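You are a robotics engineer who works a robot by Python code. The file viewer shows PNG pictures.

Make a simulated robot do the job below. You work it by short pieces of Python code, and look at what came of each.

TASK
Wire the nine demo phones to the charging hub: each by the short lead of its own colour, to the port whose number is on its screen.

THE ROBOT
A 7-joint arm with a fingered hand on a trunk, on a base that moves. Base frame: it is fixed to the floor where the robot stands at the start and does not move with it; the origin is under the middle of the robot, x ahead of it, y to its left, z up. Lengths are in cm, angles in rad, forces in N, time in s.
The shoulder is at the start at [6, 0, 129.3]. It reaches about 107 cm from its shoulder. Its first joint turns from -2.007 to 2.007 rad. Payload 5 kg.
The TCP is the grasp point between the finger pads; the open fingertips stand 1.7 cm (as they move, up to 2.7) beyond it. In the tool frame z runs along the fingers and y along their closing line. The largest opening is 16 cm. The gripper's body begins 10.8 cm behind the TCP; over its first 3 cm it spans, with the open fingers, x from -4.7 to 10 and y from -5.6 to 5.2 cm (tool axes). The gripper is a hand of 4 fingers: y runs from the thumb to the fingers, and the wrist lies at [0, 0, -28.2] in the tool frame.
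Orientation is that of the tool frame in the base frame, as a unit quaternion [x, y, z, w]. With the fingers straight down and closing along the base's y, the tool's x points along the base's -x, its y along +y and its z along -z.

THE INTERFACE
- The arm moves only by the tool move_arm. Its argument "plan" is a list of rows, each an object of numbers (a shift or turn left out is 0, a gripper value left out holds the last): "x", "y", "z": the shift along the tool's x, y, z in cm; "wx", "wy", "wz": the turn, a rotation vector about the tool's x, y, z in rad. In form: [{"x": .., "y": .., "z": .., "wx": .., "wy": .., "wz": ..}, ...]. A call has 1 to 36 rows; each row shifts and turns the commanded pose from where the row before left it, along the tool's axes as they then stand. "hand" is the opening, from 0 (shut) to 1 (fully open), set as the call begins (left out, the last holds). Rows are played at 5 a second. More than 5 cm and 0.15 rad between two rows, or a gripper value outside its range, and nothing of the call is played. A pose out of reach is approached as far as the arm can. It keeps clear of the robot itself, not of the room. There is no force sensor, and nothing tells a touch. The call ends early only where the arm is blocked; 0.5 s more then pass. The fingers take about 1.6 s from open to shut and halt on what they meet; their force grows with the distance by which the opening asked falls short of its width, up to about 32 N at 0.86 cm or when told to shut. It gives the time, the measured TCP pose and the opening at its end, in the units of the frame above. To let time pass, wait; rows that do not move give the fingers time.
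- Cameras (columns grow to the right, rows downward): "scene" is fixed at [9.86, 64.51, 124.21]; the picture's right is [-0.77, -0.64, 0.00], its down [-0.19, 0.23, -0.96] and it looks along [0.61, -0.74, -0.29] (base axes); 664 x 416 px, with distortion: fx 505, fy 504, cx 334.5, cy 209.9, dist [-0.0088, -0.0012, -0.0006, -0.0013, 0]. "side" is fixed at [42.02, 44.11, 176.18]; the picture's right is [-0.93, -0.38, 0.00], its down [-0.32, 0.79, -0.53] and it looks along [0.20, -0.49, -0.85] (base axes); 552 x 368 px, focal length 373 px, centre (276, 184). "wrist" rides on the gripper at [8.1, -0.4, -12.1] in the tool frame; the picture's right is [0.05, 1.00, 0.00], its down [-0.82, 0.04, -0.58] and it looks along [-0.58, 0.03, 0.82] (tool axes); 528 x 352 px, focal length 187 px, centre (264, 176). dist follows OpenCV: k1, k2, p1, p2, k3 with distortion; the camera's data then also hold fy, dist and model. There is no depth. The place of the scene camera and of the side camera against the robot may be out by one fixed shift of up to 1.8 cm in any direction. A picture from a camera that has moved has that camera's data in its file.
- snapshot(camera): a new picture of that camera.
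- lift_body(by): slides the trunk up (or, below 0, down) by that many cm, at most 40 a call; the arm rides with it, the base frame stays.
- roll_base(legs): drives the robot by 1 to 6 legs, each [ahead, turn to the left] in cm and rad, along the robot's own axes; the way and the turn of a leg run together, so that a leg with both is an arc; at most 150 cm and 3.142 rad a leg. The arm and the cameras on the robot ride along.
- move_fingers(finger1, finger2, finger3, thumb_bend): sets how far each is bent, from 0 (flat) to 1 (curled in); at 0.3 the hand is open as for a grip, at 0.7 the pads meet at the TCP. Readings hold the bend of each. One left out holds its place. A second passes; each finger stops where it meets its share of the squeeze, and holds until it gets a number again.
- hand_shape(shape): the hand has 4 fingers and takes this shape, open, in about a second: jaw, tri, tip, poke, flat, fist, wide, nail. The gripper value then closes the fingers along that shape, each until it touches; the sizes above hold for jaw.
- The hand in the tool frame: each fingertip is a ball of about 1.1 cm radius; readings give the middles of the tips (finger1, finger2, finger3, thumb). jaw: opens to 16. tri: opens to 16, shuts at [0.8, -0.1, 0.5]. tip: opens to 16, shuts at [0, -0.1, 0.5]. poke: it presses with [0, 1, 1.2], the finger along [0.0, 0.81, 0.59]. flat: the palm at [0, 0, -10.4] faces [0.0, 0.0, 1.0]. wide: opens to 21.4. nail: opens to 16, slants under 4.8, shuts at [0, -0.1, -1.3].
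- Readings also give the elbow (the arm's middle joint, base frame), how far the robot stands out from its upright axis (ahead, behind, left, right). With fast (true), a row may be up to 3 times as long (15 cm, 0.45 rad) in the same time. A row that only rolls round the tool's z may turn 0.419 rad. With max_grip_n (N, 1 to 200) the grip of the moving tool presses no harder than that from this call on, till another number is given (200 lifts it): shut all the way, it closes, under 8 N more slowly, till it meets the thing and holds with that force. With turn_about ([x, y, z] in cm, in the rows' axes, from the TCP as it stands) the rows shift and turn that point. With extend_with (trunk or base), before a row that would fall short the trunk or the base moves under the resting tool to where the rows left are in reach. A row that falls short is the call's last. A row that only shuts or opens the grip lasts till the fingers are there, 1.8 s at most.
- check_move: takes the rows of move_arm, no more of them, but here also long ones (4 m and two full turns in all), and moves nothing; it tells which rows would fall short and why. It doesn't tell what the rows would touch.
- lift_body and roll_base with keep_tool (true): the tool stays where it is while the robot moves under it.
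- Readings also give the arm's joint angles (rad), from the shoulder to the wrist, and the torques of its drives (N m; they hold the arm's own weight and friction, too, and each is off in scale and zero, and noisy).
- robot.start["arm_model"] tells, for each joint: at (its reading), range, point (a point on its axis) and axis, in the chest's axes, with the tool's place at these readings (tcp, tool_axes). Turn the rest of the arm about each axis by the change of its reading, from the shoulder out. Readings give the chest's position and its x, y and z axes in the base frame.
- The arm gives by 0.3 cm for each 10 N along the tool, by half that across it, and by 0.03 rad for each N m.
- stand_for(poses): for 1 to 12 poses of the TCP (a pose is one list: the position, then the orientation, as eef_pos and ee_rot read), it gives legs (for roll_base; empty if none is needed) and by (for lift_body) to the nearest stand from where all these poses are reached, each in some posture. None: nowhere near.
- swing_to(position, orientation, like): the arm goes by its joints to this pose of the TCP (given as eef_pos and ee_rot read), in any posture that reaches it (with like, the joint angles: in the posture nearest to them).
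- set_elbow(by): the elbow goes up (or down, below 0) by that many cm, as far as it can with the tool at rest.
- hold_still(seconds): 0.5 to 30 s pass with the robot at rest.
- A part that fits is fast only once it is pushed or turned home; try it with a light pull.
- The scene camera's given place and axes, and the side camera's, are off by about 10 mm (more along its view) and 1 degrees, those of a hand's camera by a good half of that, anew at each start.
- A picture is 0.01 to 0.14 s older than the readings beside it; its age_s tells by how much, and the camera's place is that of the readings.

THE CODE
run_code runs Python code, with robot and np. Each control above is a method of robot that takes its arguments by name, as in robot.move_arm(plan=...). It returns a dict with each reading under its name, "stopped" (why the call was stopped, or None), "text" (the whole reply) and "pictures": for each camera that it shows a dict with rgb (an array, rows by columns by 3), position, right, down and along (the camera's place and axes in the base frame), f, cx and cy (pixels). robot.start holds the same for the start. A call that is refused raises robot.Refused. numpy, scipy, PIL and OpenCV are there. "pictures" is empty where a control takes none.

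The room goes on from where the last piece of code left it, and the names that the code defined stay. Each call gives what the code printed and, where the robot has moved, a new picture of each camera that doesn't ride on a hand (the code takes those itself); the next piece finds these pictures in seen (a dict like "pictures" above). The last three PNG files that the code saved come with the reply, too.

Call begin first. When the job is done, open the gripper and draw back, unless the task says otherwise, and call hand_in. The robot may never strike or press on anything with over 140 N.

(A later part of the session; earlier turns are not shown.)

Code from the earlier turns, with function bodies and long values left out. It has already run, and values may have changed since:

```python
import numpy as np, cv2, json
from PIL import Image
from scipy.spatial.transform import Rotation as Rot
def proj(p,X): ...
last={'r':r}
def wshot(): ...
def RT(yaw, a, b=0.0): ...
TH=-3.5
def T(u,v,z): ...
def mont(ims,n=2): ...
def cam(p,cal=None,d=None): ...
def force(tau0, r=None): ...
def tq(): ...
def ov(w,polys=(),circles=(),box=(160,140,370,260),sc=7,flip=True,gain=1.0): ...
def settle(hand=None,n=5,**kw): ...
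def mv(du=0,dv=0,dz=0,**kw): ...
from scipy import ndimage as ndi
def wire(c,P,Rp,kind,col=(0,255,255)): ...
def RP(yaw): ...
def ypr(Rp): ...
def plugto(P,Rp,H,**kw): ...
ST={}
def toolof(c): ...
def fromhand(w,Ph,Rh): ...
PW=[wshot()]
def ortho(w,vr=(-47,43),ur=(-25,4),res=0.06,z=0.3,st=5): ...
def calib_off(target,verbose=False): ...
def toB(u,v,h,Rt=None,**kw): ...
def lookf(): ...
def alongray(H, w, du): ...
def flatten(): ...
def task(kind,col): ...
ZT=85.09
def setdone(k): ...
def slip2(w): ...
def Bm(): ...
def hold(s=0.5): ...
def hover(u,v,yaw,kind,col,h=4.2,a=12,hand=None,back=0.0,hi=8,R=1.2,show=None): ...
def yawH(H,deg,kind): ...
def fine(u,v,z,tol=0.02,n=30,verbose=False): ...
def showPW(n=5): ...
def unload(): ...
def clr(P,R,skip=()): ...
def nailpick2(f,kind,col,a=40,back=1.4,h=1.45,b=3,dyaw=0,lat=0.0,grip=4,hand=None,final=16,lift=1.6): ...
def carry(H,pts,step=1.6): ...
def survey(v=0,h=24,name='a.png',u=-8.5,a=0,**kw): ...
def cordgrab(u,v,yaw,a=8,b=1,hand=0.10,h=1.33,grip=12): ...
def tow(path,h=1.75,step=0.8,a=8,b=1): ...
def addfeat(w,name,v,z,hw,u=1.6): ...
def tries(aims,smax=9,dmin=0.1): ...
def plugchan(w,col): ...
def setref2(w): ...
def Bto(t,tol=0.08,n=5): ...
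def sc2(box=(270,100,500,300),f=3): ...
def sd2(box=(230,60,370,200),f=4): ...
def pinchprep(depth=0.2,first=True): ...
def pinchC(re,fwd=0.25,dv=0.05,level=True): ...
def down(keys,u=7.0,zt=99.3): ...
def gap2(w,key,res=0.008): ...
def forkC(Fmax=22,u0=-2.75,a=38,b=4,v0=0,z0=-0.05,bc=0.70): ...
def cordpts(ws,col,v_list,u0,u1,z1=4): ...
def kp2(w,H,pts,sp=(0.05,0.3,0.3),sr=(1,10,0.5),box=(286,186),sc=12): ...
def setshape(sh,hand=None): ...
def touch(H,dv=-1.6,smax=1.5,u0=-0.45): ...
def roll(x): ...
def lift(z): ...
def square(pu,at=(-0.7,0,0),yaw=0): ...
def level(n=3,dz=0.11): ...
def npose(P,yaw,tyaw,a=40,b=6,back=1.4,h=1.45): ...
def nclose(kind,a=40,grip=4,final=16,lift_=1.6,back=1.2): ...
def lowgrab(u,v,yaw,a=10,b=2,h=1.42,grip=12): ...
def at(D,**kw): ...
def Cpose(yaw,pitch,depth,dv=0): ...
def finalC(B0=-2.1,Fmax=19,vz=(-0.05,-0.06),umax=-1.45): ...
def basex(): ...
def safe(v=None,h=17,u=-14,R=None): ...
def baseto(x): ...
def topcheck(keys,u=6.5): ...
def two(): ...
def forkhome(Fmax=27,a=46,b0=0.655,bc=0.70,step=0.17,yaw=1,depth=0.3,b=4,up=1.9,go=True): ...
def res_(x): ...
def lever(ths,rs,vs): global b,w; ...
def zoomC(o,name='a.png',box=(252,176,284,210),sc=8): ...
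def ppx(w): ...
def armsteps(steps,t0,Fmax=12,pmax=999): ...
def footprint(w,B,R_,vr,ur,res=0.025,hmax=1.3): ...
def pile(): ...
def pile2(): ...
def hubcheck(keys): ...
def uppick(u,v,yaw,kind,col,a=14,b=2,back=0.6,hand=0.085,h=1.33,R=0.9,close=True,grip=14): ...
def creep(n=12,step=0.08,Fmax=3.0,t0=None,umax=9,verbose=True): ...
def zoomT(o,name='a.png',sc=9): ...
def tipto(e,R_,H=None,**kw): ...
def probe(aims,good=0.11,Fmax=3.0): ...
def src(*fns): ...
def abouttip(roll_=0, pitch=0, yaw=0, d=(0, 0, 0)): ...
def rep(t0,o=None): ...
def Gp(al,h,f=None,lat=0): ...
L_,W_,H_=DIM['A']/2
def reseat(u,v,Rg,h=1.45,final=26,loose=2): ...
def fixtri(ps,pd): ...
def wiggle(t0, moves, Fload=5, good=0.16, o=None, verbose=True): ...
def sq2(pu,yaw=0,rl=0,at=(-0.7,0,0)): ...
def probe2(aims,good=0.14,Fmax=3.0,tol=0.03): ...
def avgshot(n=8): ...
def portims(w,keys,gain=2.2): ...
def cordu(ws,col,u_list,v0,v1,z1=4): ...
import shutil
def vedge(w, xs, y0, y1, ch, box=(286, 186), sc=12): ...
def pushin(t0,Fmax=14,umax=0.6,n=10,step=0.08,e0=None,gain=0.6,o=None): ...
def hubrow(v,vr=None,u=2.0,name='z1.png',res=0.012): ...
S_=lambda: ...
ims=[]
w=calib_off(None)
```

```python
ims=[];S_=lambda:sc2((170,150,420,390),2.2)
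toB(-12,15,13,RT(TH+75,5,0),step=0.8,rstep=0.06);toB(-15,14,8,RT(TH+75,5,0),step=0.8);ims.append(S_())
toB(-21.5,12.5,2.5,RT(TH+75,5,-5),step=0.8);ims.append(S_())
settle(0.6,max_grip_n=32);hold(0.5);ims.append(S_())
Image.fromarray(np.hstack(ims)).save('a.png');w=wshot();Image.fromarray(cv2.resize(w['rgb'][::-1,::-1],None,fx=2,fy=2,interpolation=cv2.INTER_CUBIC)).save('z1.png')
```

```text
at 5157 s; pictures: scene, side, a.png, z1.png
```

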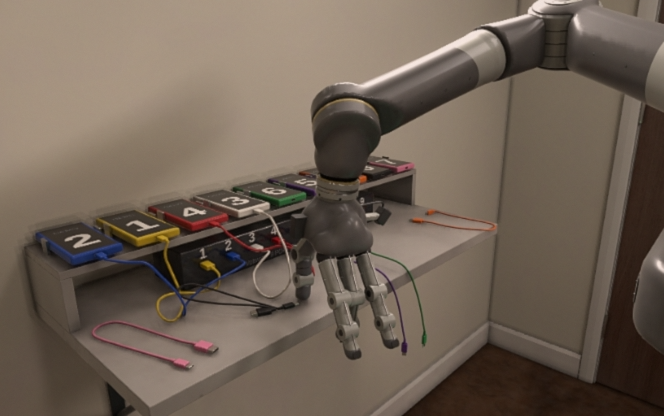

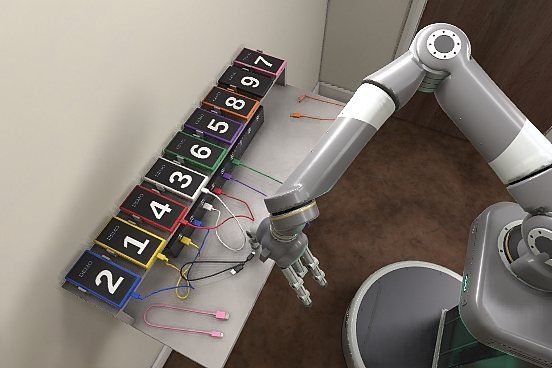

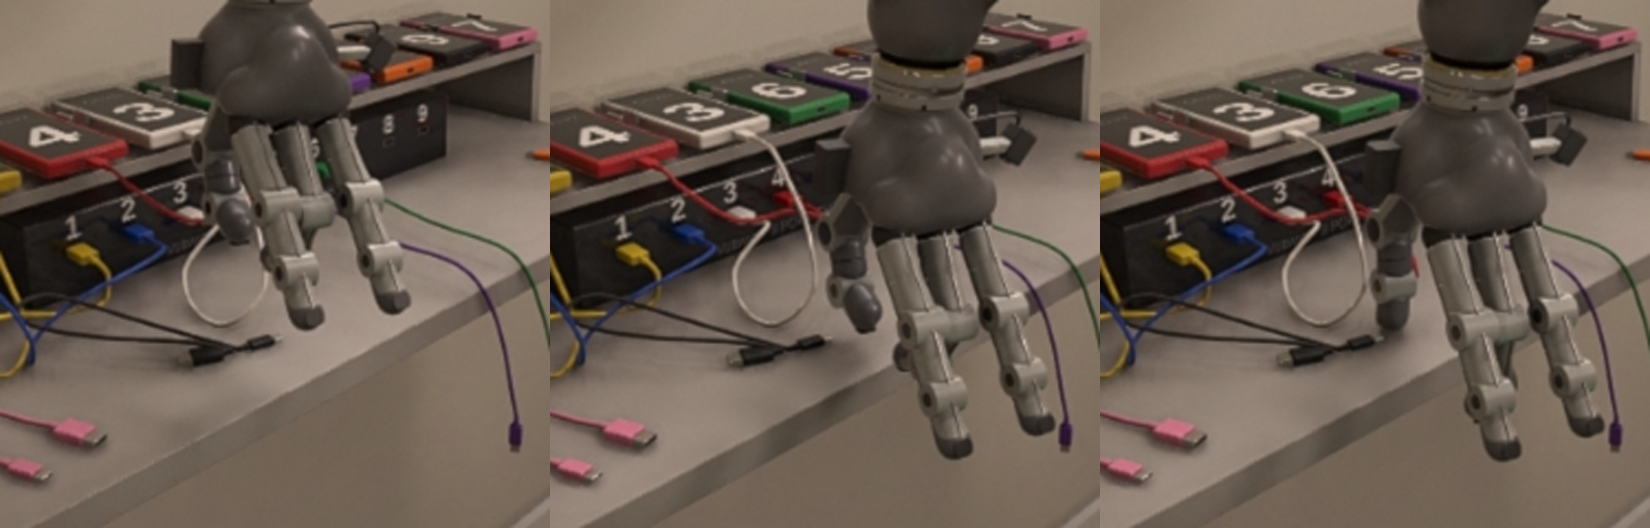

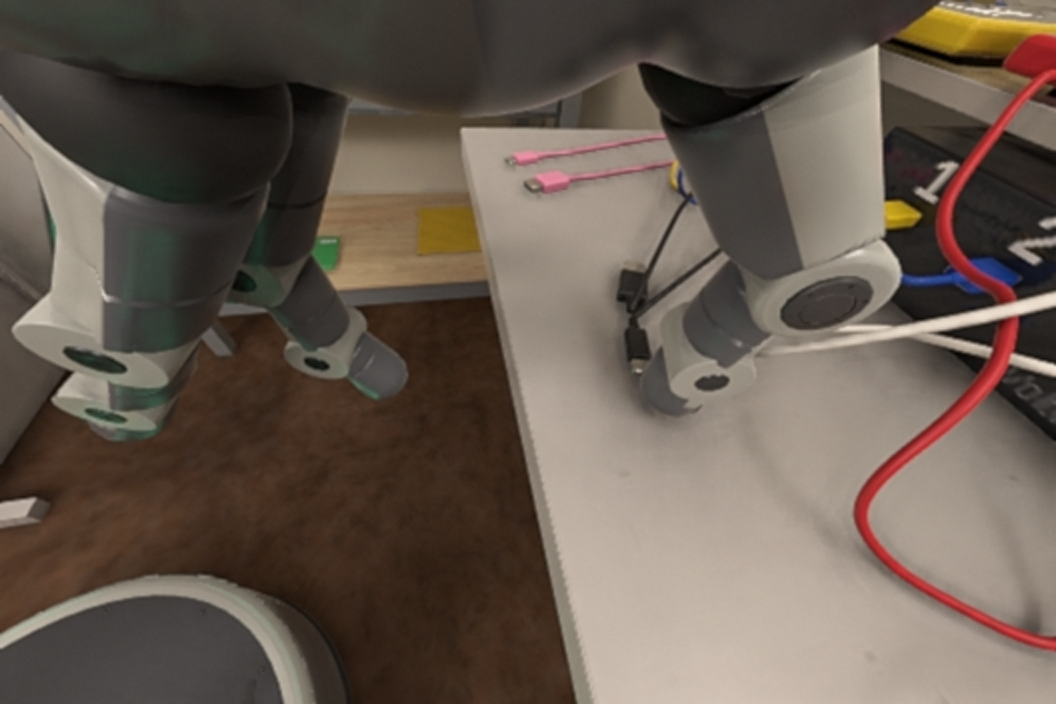

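```python
mv(0,0,7,step=1.2);toB(-10,20,17,RT(TH,0),step=2);settle(0.10);flatten();hold();w=calib_off(None);w1=w
Image.fromarray(ortho(w,vr=(4,41),ur=(-22,3),res=0.035,st=2)).save('a.png')
Image.fromarray(sc2((120,240,320,350),5)).save('z1.png')
toB(-8,-31,15,RT(TH,0),step=3);toB(-6,-33,9,step=2);hold();w=calib_off(None);w2=w
R_=RT(TH+8,40,6);B=T(-8.4,-34,ZT+1.45)
Image.fromarray(footprint(w,B,R_,vr=(-46,-16),ur=(-18,2),res=0.035,hmax=3)).save('z2.png')
```

```text
idle [3.0, 12.55, -1.67] [-2.97, 12.54, -1.59]
at 5172 s; pictures: scene, side, a.png, z1.png, z2.png
```

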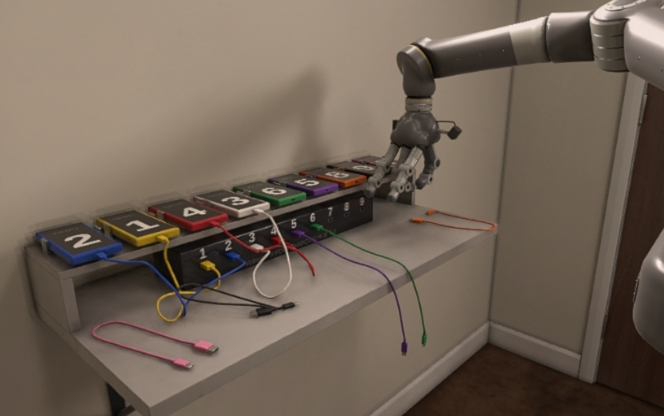

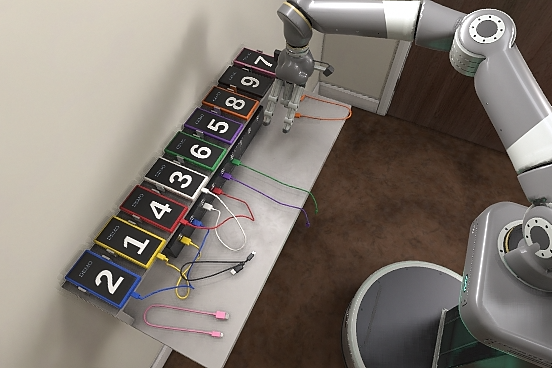

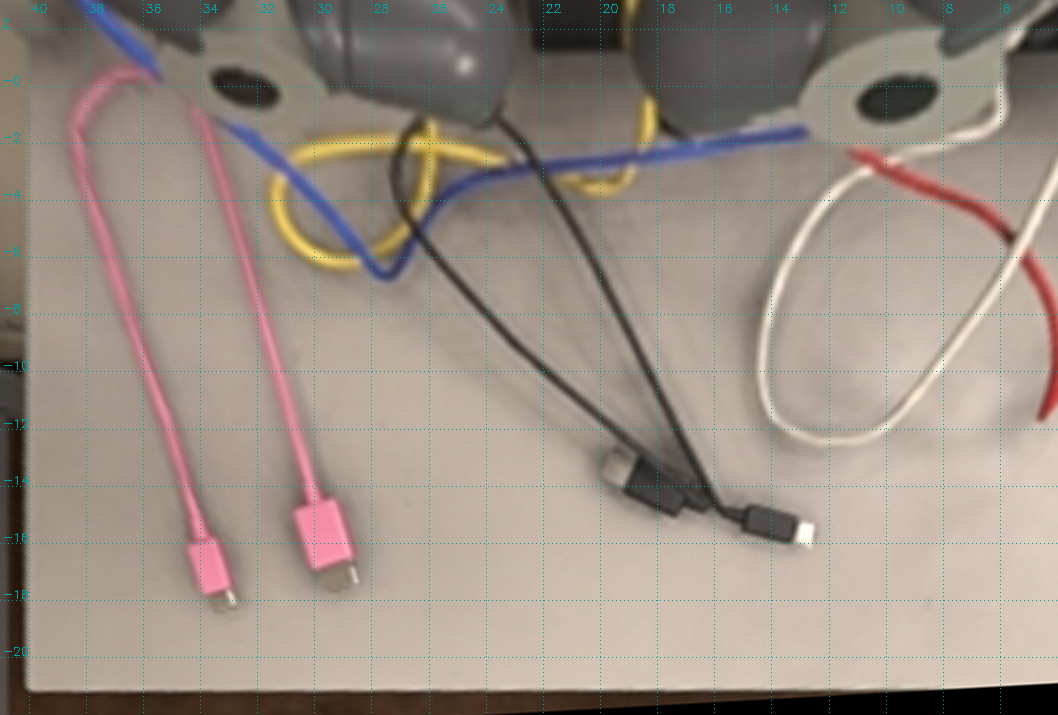

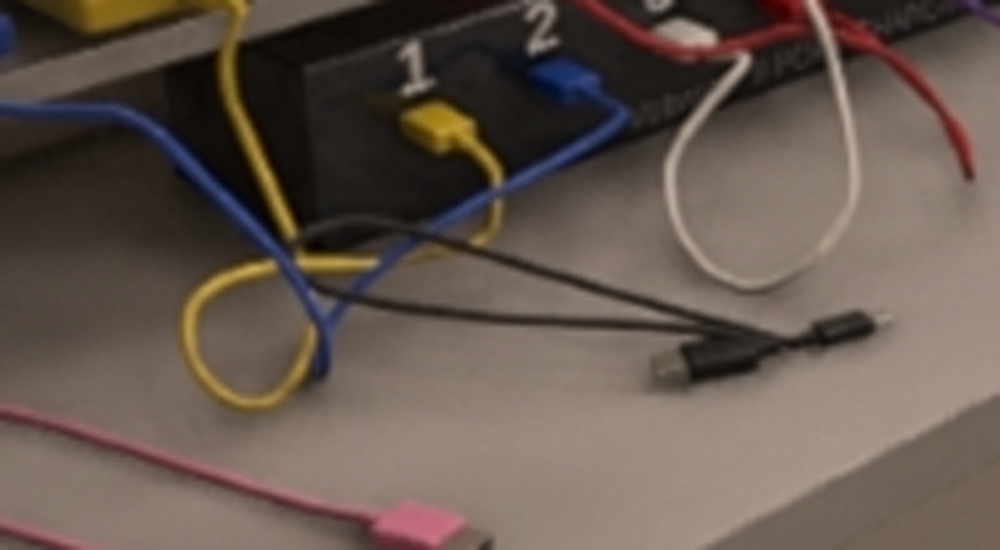

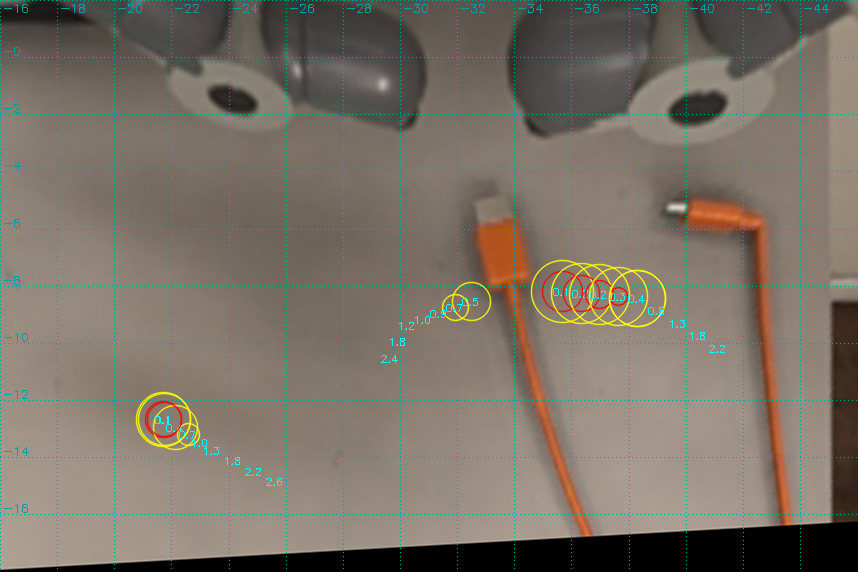

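```python
task('A','orange')
w,f=hover(-6.9,-33.6,12,'A','orange',hand=0.1);flatten()
H=nailpick2(f,'A','orange',a=40,back=1.4,h=1.42,b=6,hand=0.1,final=22);ST['H']=H;shutil.copy('a.png','z2.png');ims=[]
carry(H,[(-9,-33,7,10),(-12,-32,16,8)],step=1.1);ims.append(sc2((360,60,560,330),2.2))
carry(H,[(-13,-31,28,5),(-14,-29,38,0)],step=1.1);ims.append(sc2((360,60,560,330),2.2))
Image.fromarray(np.hstack(ims)).save('a.png')
```

```text
hover [ -6.92 -33.63  85.47] [13.46  0.    0.  ] rms 0.14 n 60 dx [ 0.   -0.    0.    0.   -0.    0.09]
  idle [2.9, 12.58, -1.69] [-3.01, 12.57, -1.54]
  err [ 0.12 -0.14 -0.77] k 4 Fz 0 n 46 0.55
  err [-0.05  0.   -0.01] k 4 Fz -2 n 49 0.45
  idle [2.97, 12.55, -1.55] [-3.1, 12.38, -1.28]
  gap 1.37 [-0.02  1.28 -1.2 ] [ 0.02 -1.69 -1.28]
at 5199 s; pictures: scene, side, z2.png, a.png
```

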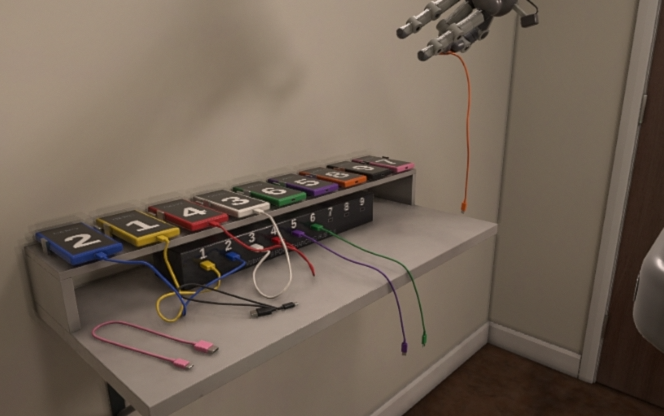

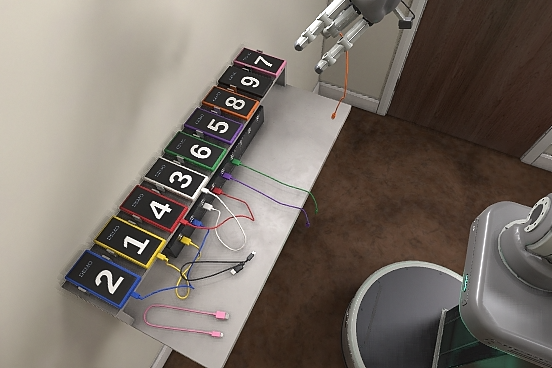

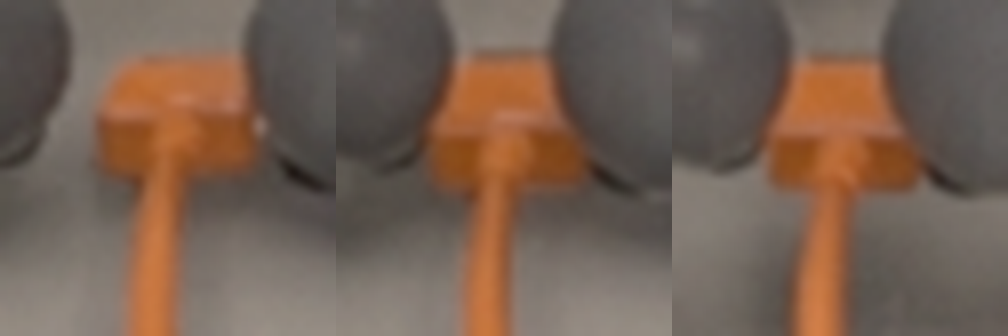

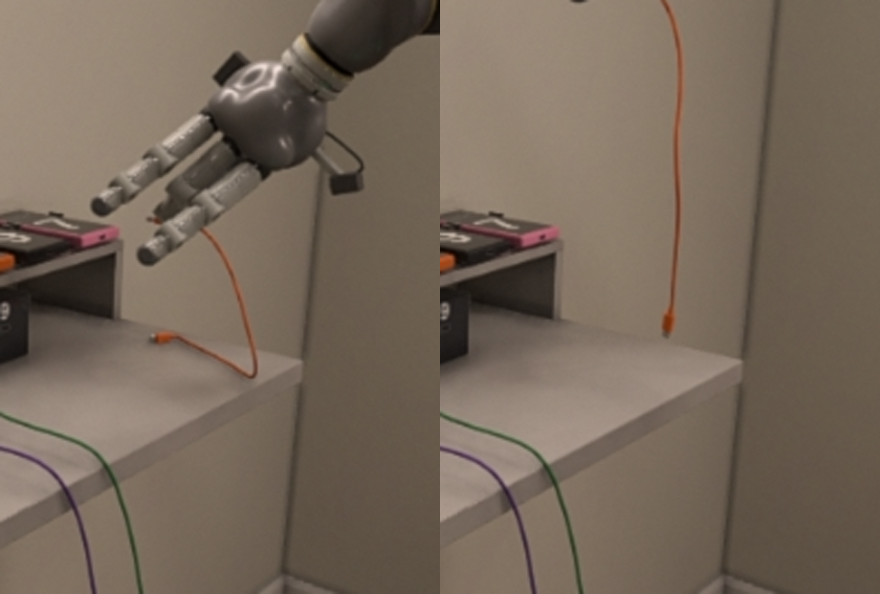

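```python
def parkA(H,v,vp):
    carry(H,[(-22,vp,38,0)],step=1.5);hold(1.0);carry(H,[(-21,vp,19,0)],step=1.5);hold(0.5);carry(H,[(-15,vp,11,0),(-10,v,7,0)],step=1.2)
def fitA(H,v,cb,ct,u=-8.0,h=2.9,pitch=12,move=True,xc=None,yb0=None,yt0=None):
    if move: plugto(T(u,v,ZT+h),RP(0)*Rot.from_euler('y',pitch,degrees=True),H,step=1.2,rstep=0.08,pad=1);hold()
    w=avgshot(6);ST['wb']=w;c=cam(w);P,Rq=fromhand(w,*H);z=lambda p:(np.array([286,186])-proj(c,P+Rq.apply(p)))*12
    b=z([-L_,0,-H_]);t=z([L_,0,H_]);f_=lambda ch:w['rgb'].astype(float)@np.array(ch);yb0=yb0 or b[1]-8;yt0=yt0 or t[1]
    # left edge of the rear face
    im=ndi.spline_filter(f_(cb));xs_=np.arange(b[0]-150,b[0]-85,0.5);yy=yb0-28;pr=ndi.map_coordinates(im,[np.full(len(xs_),186-yy/12-0.5),286-xs_/12-0.5],order=3,prefilter=False);xl=xs_[np.argmax(np.abs(np.gradient(pr)))]
    xc=xc or xl+110
    xs=xc+np.array([-84,-72,-60,52,64,76,88]);yb=vedge(w,xs,yb0-28,yb0+28,f_(cb));xs2=xc+np.array([-50,-35,-20,-5,10,25,38]);yt=vedge(w,xs2,yt0-25,yt0+25,f_(ct))
    print('  xl',round(xl),'bot',yb.round(0),'slope %.1f'%np.degrees(np.polyfit(xs,yb,1)[0]),'top',yt.round(0),'slope %.1f'%np.degrees(np.polyfit(xs2,yt,1)[0]),'model',b.round(),t.round())
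    pts=[((L_,0,H_),(None,yt.mean()-1)),((-L_,0.47,-H_),(None,yb[:3].mean()+10)),((-L_,-0.45,-H_),(None,yb[3:].mean()+10)),((-L_,0,0),(xc,None))]
    Hn=kp2(w,H,pts,sp=(0.03,0.3,0.3),sr=(2,2.5,0.5));P,Rq=fromhand(w,*Hn);print('  ',Hn[0].round(2),(RT(0,40)*Hn[1]).as_euler('xyz',degrees=True).round(1))
    Image.fromarray(mont([ov(w,box=(246,146,286,186),sc=12,gain=1.4),ov(w,wire(c,P,Rq,'A'),box=(246,146,286,186),sc=12,gain=1.4)],2)).save('z1.png');return Hn
Hp=H;parkA(H,-18,-19.5);H=fitA(Hp,-18,(0,0.3,1),(1,0,-1))
```

```text
xl 124 bot [329. 330. 331. 333. 333. 334. 335.] slope 1.7 top [133. 132. 133. 133. 135. 136. 136.] slope 2.5 model [226. 335.] [245. 137.]
  kp dx [-0.   -0.05 -0.01] [-0.1 -2.2  0. ] res [-0.04  0.02  0.02  0.  ]
   [-0.31 -0.15  0.43] [-1.1 -2.2  0. ]
at 5214 s; pictures: scene, side, z1.png
```

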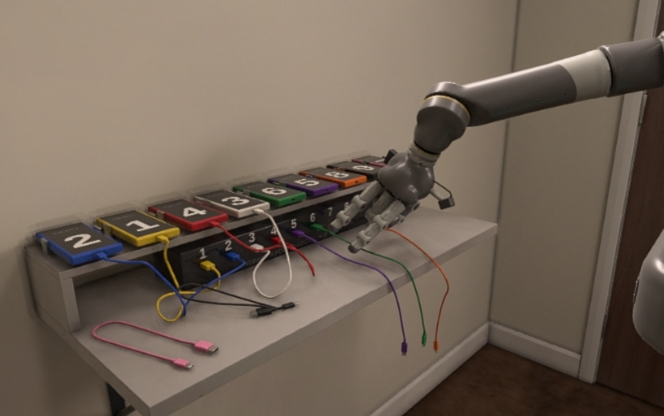

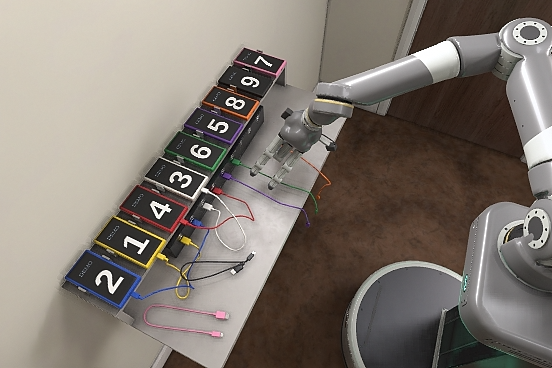

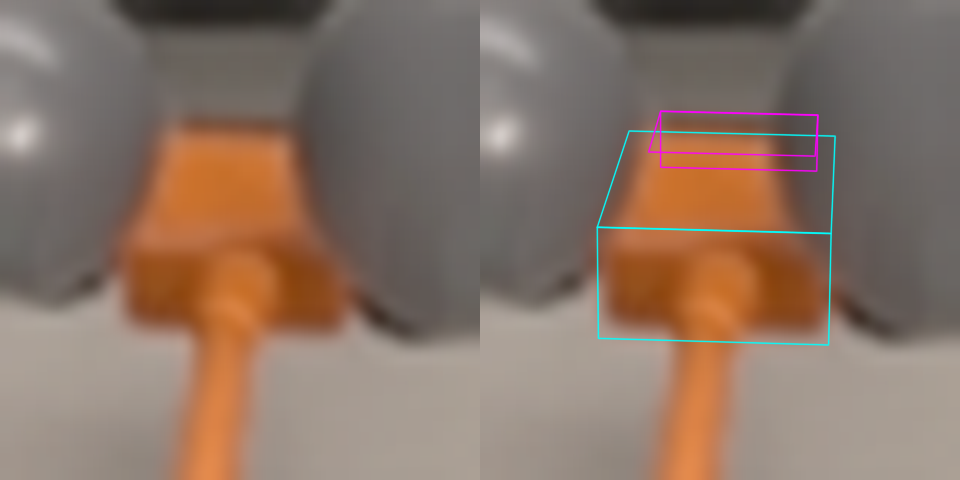

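```python
def creep2(n=14,step=0.08,umax=0.4,verbose=True):
    # base steps until the tip has stood still for three of them
    t0=tq();o=[];L=[]
    for i in range(n):
        r=roll(step);w,e=lookf();F=force(t0);o.append(w);L.append((*e,*F))
        if r.get('stopped') or e[0]>umax: break
        if len(L)>3 and L[-1][0]-L[-3][0]<0.03: break
    if verbose: print('  ',' '.join('[%.2f %.2f %.2f|%.0f]'%l[:4] for l in L))
    return o,t0,np.array(L)
def enterA(H,yaw=0.6,dv=-1.6,pu=0,rl=0,aim=(0,0.0),u0=-0.55):
    ST['H']=H;sq2(pu,yaw,rl,at=(-2.0,dv,0.2));sq2(pu,yaw,rl,at=(u0-0.3,dv,0))
    fine(u0,dv,0,tol=0.1);o,t0,L=creep2(umax=0.5);d0=L[-2:,0].mean();roll(-0.6)
    ST['H']=H=alongray(H,ST['wb'],-d0);mv(0,-dv,0,check=False,step=0.6)
    fine(-0.25,*aim,tol=0.03);setref2(ST['w']);o,t0,L=creep2(umax=0.3);p,R=toolof(cam(o[-1]));print('  slip',slip2(o[-1]).round(1),np.round(ypr(ST['f'][1]),1),clr(p,R));zoomT(o[-4:]);return o,t0,L
o,t0,L=enterA(yawH(H,0.3,'A'),yaw=1.0)
```

```text
sq [-2.   -1.56  0.17] [ 1.   0.1 -0.1] tool [-0.1 37.9  1.2] {'hub/f3': 0.04}
  sq [-0.79 -1.62 -0.04] [ 1.   0.1 -0.1] tool [-0.1 37.8  1.3] {'hub/f3': -0.05}
  fine r [-0.61 -1.61 -0.02]
   [-0.51 -1.61 0.02|1] [-0.36 -1.60 -0.01|2] [-0.32 -1.59 0.03|1] [-0.27 -1.59 0.04|0] [-0.22 -1.59 0.04|3] [-0.19 -1.58 0.03|2] [-0.19 -1.57 0.03|1]
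  fine rmlllll [-0.25 -0.03 -0.01]
   [-0.19 -0.03 -0.06|1] [-0.07 -0.03 -0.06|-1] [0.05 -0.01 -0.09|2] [0.09 -0.00 -0.09|1] [0.10 -0.00 -0.04|-0] [0.16 0.01 -0.07|3] [0.16 0.01 -0.02|-0] [0.18 0.02 -0.02|-1]
  slip [-0.1 -0.1 -0.1] [ 1.   0.1 -0.1] {'hub/f3': 0.34, 'shelf/f3': 0.97, 'phones/f3': 1.37}
at 5238 s; pictures: scene, side, a.png
```

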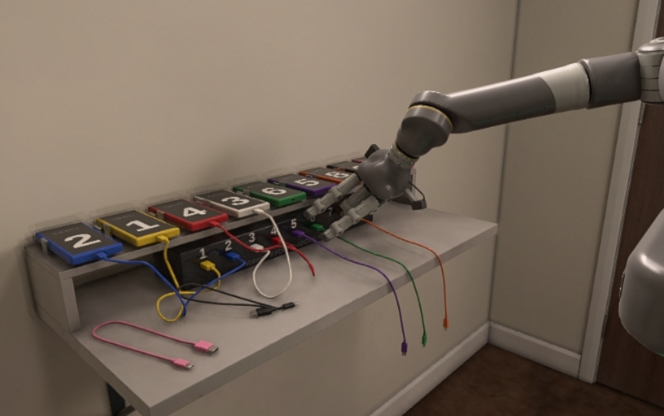

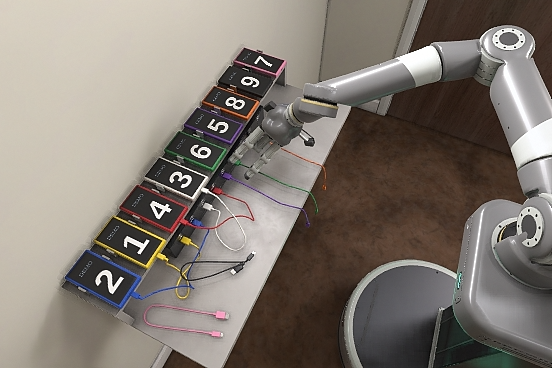

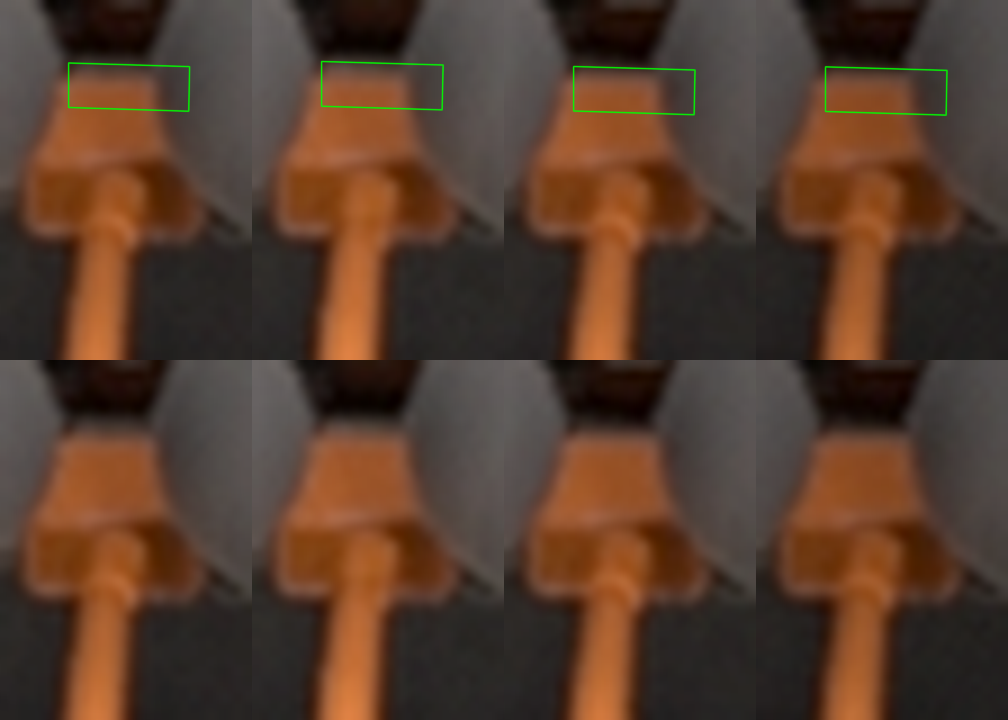

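```python
o,e,F=pushin(t0,Fmax=12.5,umax=0.48,e0=np.array([0,0.02,-0.01]));PW[:]=o;showPW(6);p,R=toolof(cam(o[-1]));print(clr(p,R))
```

```text
0.21 0.01 -0.03 | F 3.2 -0.2 -0.4 | slip -0.1 -0.1 -0.0
  0.24 0.01 -0.03 | F 4.5 0.8 0.2 | slip -0.0 -0.1 -0.1
  0.29 -0.01 0.00 | F 4.9 -1.1 1.9 | slip -0.6 -0.0 -0.1
  0.31 -0.01 0.03 | F 6.2 -0.1 0.3 | slip -0.6 -0.0 -0.1
  0.35 0.00 0.01 | F 5.0 0.1 1.4 | slip -0.5 -0.0 -0.1
  0.35 0.02 0.01 | F 7.7 0.5 0.5 | slip -0.5 -0.0 -0.1
  0.44 0.01 -0.02 | F 8.5 0.3 0.8 | slip -0.4 -0.0 -0.1
  0.44 0.02 0.00 | F 9.5 0.8 0.2 | slip -0.5 -0.0 -0.1
  0.44 0.02 0.00 | F 10.6 -0.3 -0.9 | slip -0.5 -0.0 -0.0
  0.49 0.02 -0.00 | F 11.5 0.8 0.1 | slip -0.6 -0.0 -0.1
{'hub/f3': 0.09, 'shelf/f3': 0.72, 'phones/f3': 1.1}
at 5243 s; pictures: scene, side, a.png
```

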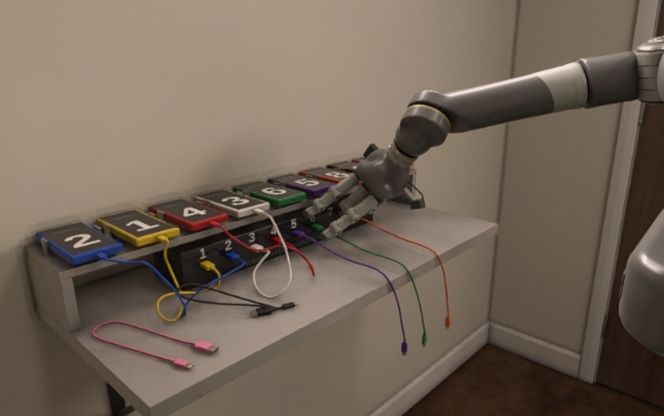

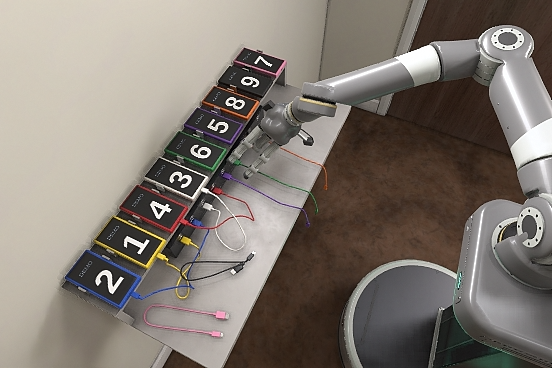

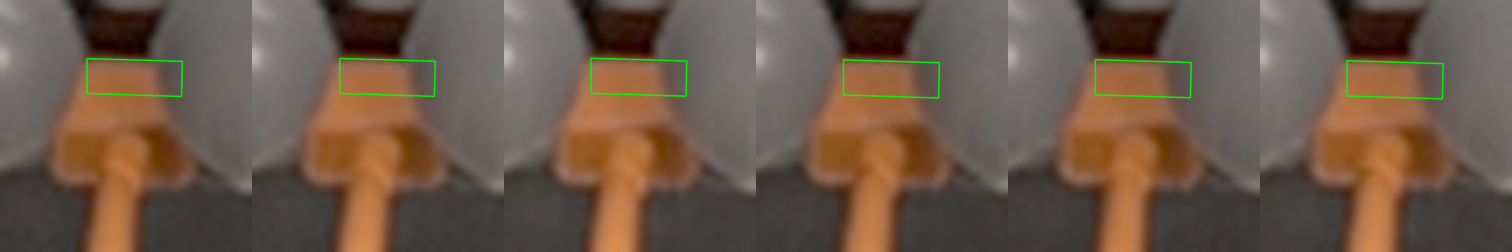

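```python
def finishA(depth=0.45,Fmax=19,**kw):
    mv(-0.3,0,0,check=False);unload();settle(0.10,max_grip_n=32);flatten();mv(-1.5,0,0.9,check=False);mv(-1.5,0,1,check=False)
    if abs(basex())<2.5: baseto(0)
    else: print('base',basex())
    return forkhome(a=48,depth=depth,Fmax=Fmax,**kw)
why,L=finishA()
mv(0,0,3,check=False,step=1);safe(h=17,u=-10,v=-15);setshape('nail',0.1);flatten();w=hubrow(-12.9,vr=(-21,-5))
```

```text
idle [2.99, 12.52, -1.5] [-3.08, 12.36, -1.37]
  hang yaw 1 pitch 2 rear [-2.61 -0.05 -0.11] score 0.255
   force [-3.63 -0.04 -0.02|-1 -1 2|2.51] [-3.60 0.07 0.02|1 -0 2|2.47] [-3.59 0.05 0.03|5 -1 0|2.28] [-3.59 0.18 -0.01|10 -0 1|2.37] [-3.39 -0.01 -0.08|9 -1 1|2.37] [-3.19 -0.41 0.03|8 -3 -0|2.74] [-2.95 0.42 -0.11|9 5 1|2.63] [-2.95 -0.23 0.12|11 -3 0|2.79] [-2.82 0.07 -0.08|18 5 1|2.76] [-2.69 -0.18 -0.00|20 -0 1|2.81]
  idle [3.03, 12.34, -1.39] [-3.04, 12.52, -1.74]
at 5288 s; pictures: scene, side, a.png, z1.png
```

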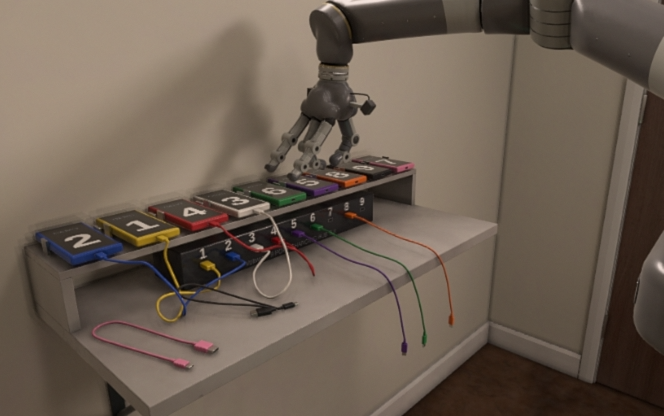

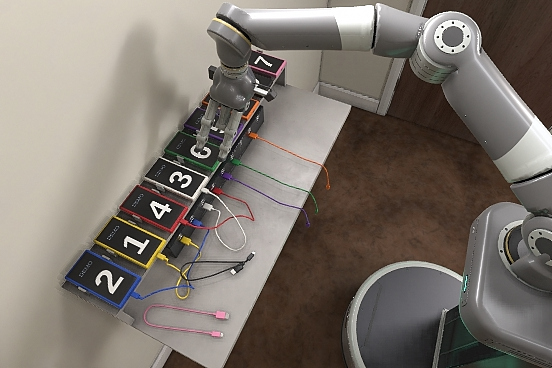

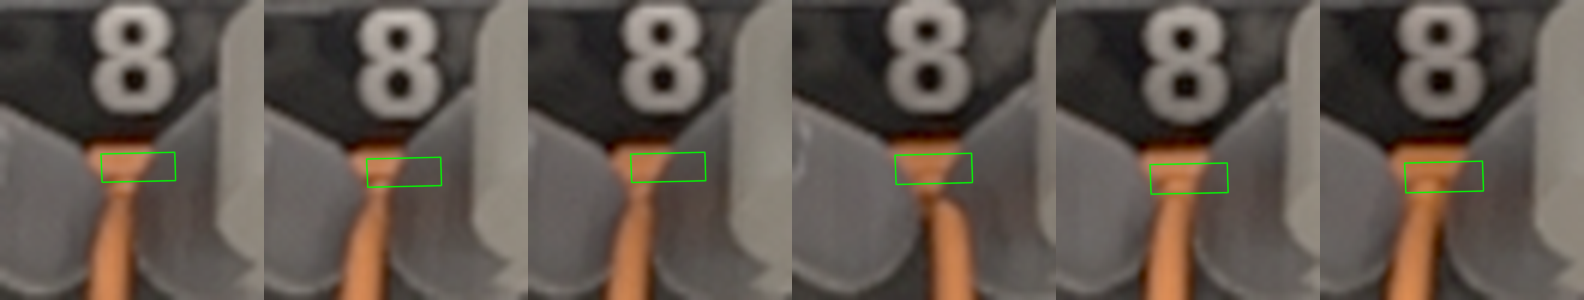

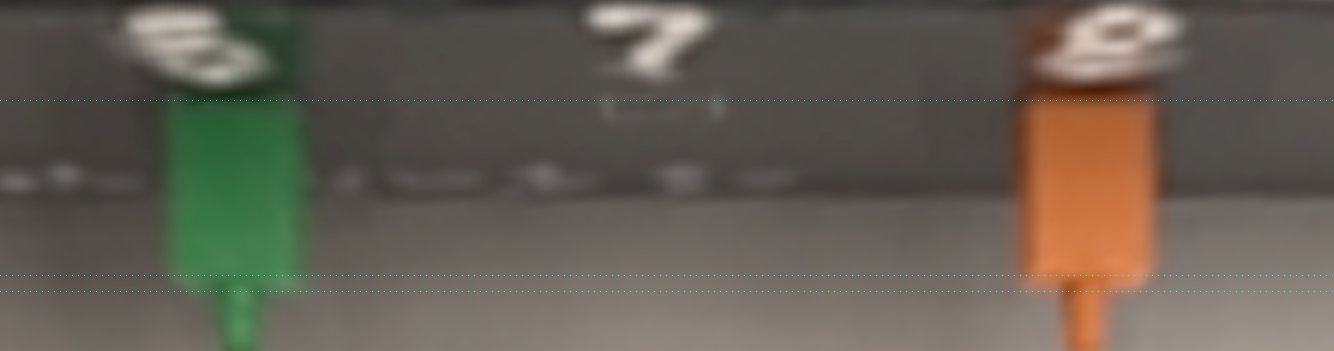

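```python
setdone('HP8');task('A','black')
safe(h=19,u=-14,v=12,R=RT(TH+40,0));toB(-15.2,14.6,5,RT(TH+77,10,2),step=2,rstep=0.1);hold();w=calib_off(None)
Image.fromarray(ortho(w,vr=(9,22),ur=(-20,-9),res=0.02,st=1)).save('z2.png')
gap=lowgrab(-15.35,14.15,77,a=10,b=2,h=1.36,grip=16);flatten()
```

```text
grab h 1.1600000000000001 Fz -2 gap 1.14
  idle [2.98, 12.21, -1.15] [-3.03, 12.4, -1.4]
at 5308 s; pictures: scene, side, z2.png, a.png
```

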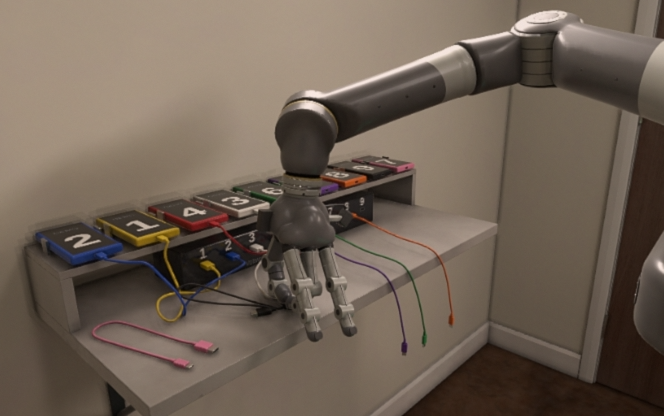

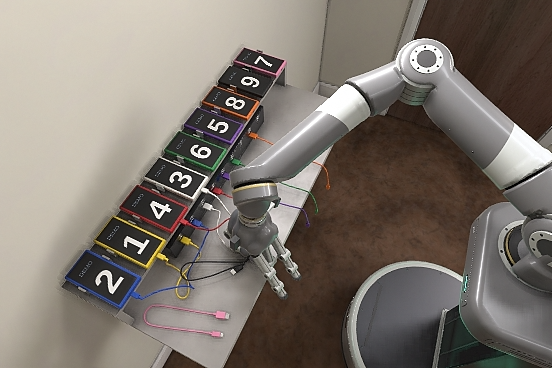

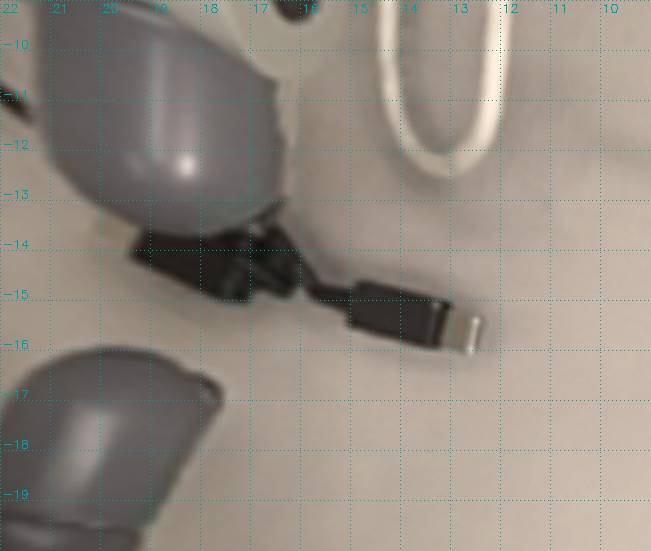

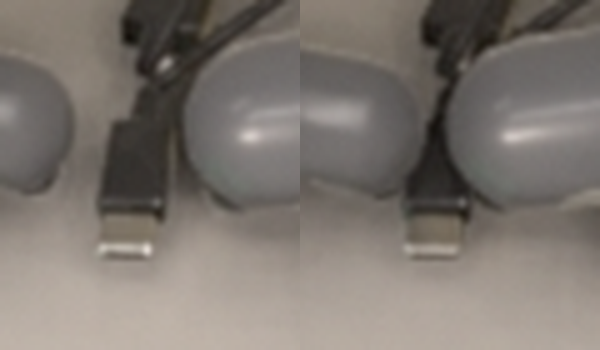

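```python
ims=[];S_=lambda:sc2((120,120,370,380),2.2)
toB(-15.5,14.1,3,step=0.7,check=False);toB(-21,13,7,step=1.0);ims.append(S_())
toB(-22,14,15,step=1.0);ims.append(S_())
toB(-18,15,26,step=1.0);ims.append(S_())
Image.fromarray(np.hstack(ims)).save('a.png')
```

```text
at 5315 s; pictures: scene, side, a.png
```

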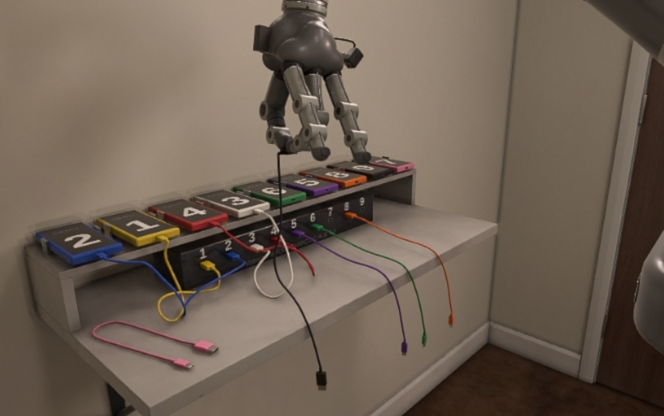

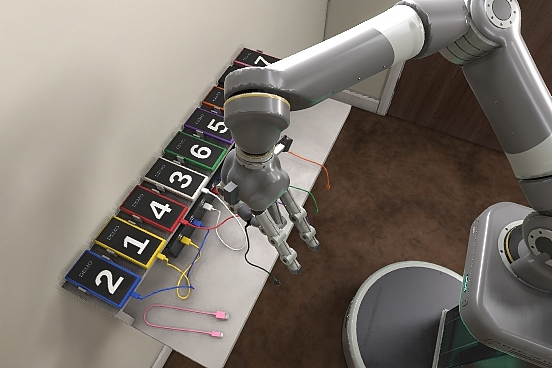

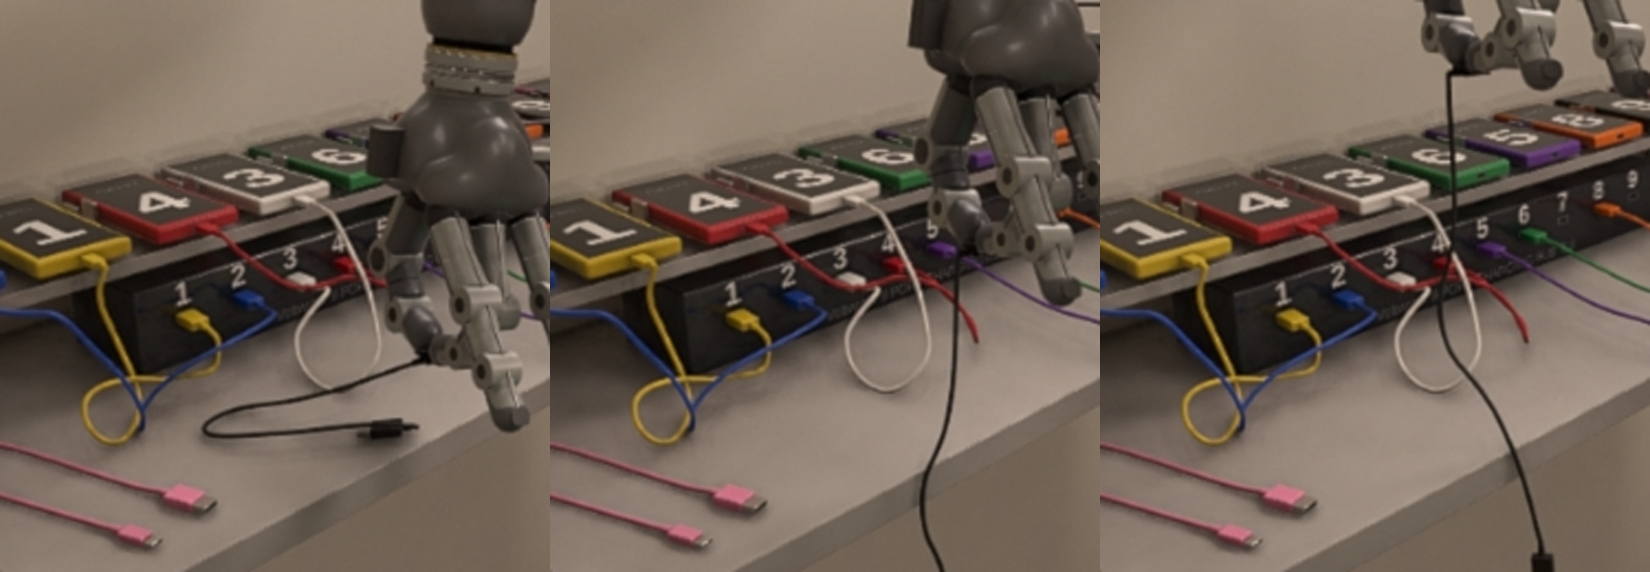

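```python
toB(-22,14,40,RT(TH+60,10,2),step=1.2);toB(-22,5,46,RT(TH+40,10,2),step=1.5);toB(-14,-33,46,RT(TH,10,2),step=2);toB(-9,-35,43,step=1.0);hold(2.0)
Image.fromarray(np.hstack([sc2((370,0,540,270),3),cv2.resize(sd2((260,20,380,160),5),(694,810))])).save('a.png')
```

```text
at 5329 s; pictures: scene, side, a.png
```

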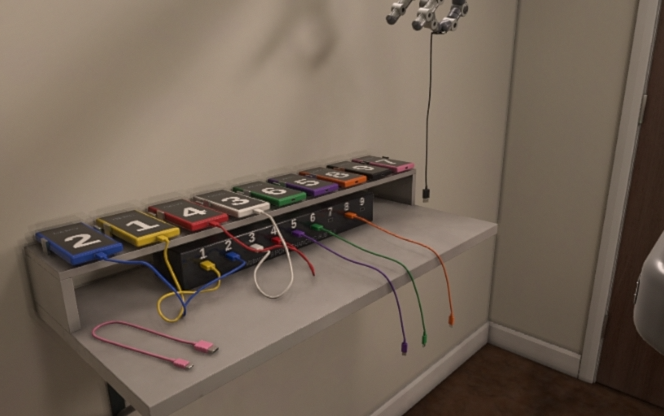

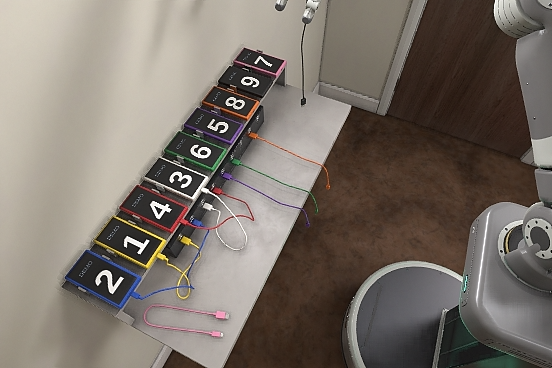

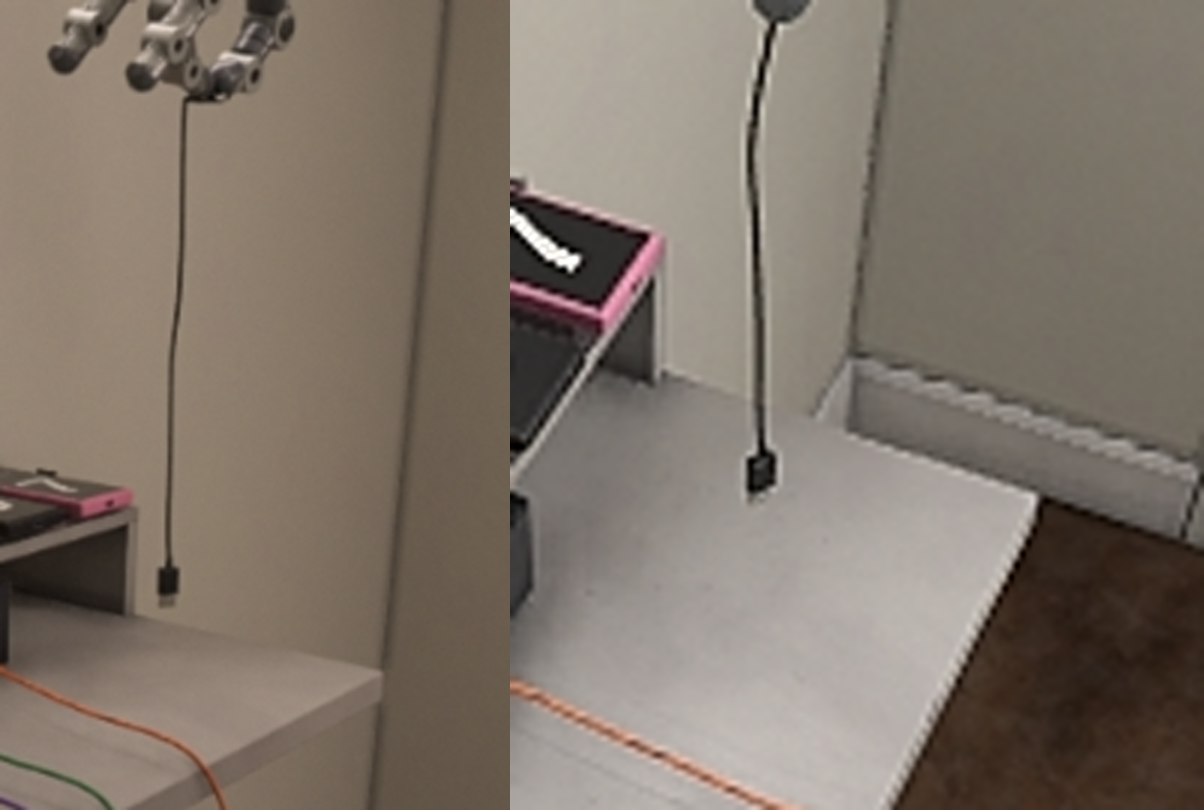

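```python
pa=fixtri((425.5,202),(303,107));print(pa.round(1));hA=43-pa[2];du,dv=pa[0]+9,pa[1]+35;ims=[];S_=lambda:np.vstack([sc2((370,130,540,290),3),cv2.resize(sd2((260,60,380,160),4),(510,425))])
toB(-3.5-du,-35.5-dv,hA+0.7,step=1.0);hold(1.0);toB(-6-du,-35.5-dv,hA-0.6,step=0.6);toB(-13-du,-35.5-dv,hA-2.5,step=0.7);ims.append(S_())
toB(-22,-35,hA-9,step=0.8);ims.append(S_())
toB(-24,-31,17,step=0.8);ims.append(S_())
Image.fromarray(np.hstack(ims)).save('a.png')
```

```text
[ -8.9 -33.3   5.3]
at 5345 s; pictures: scene, side, a.png
```

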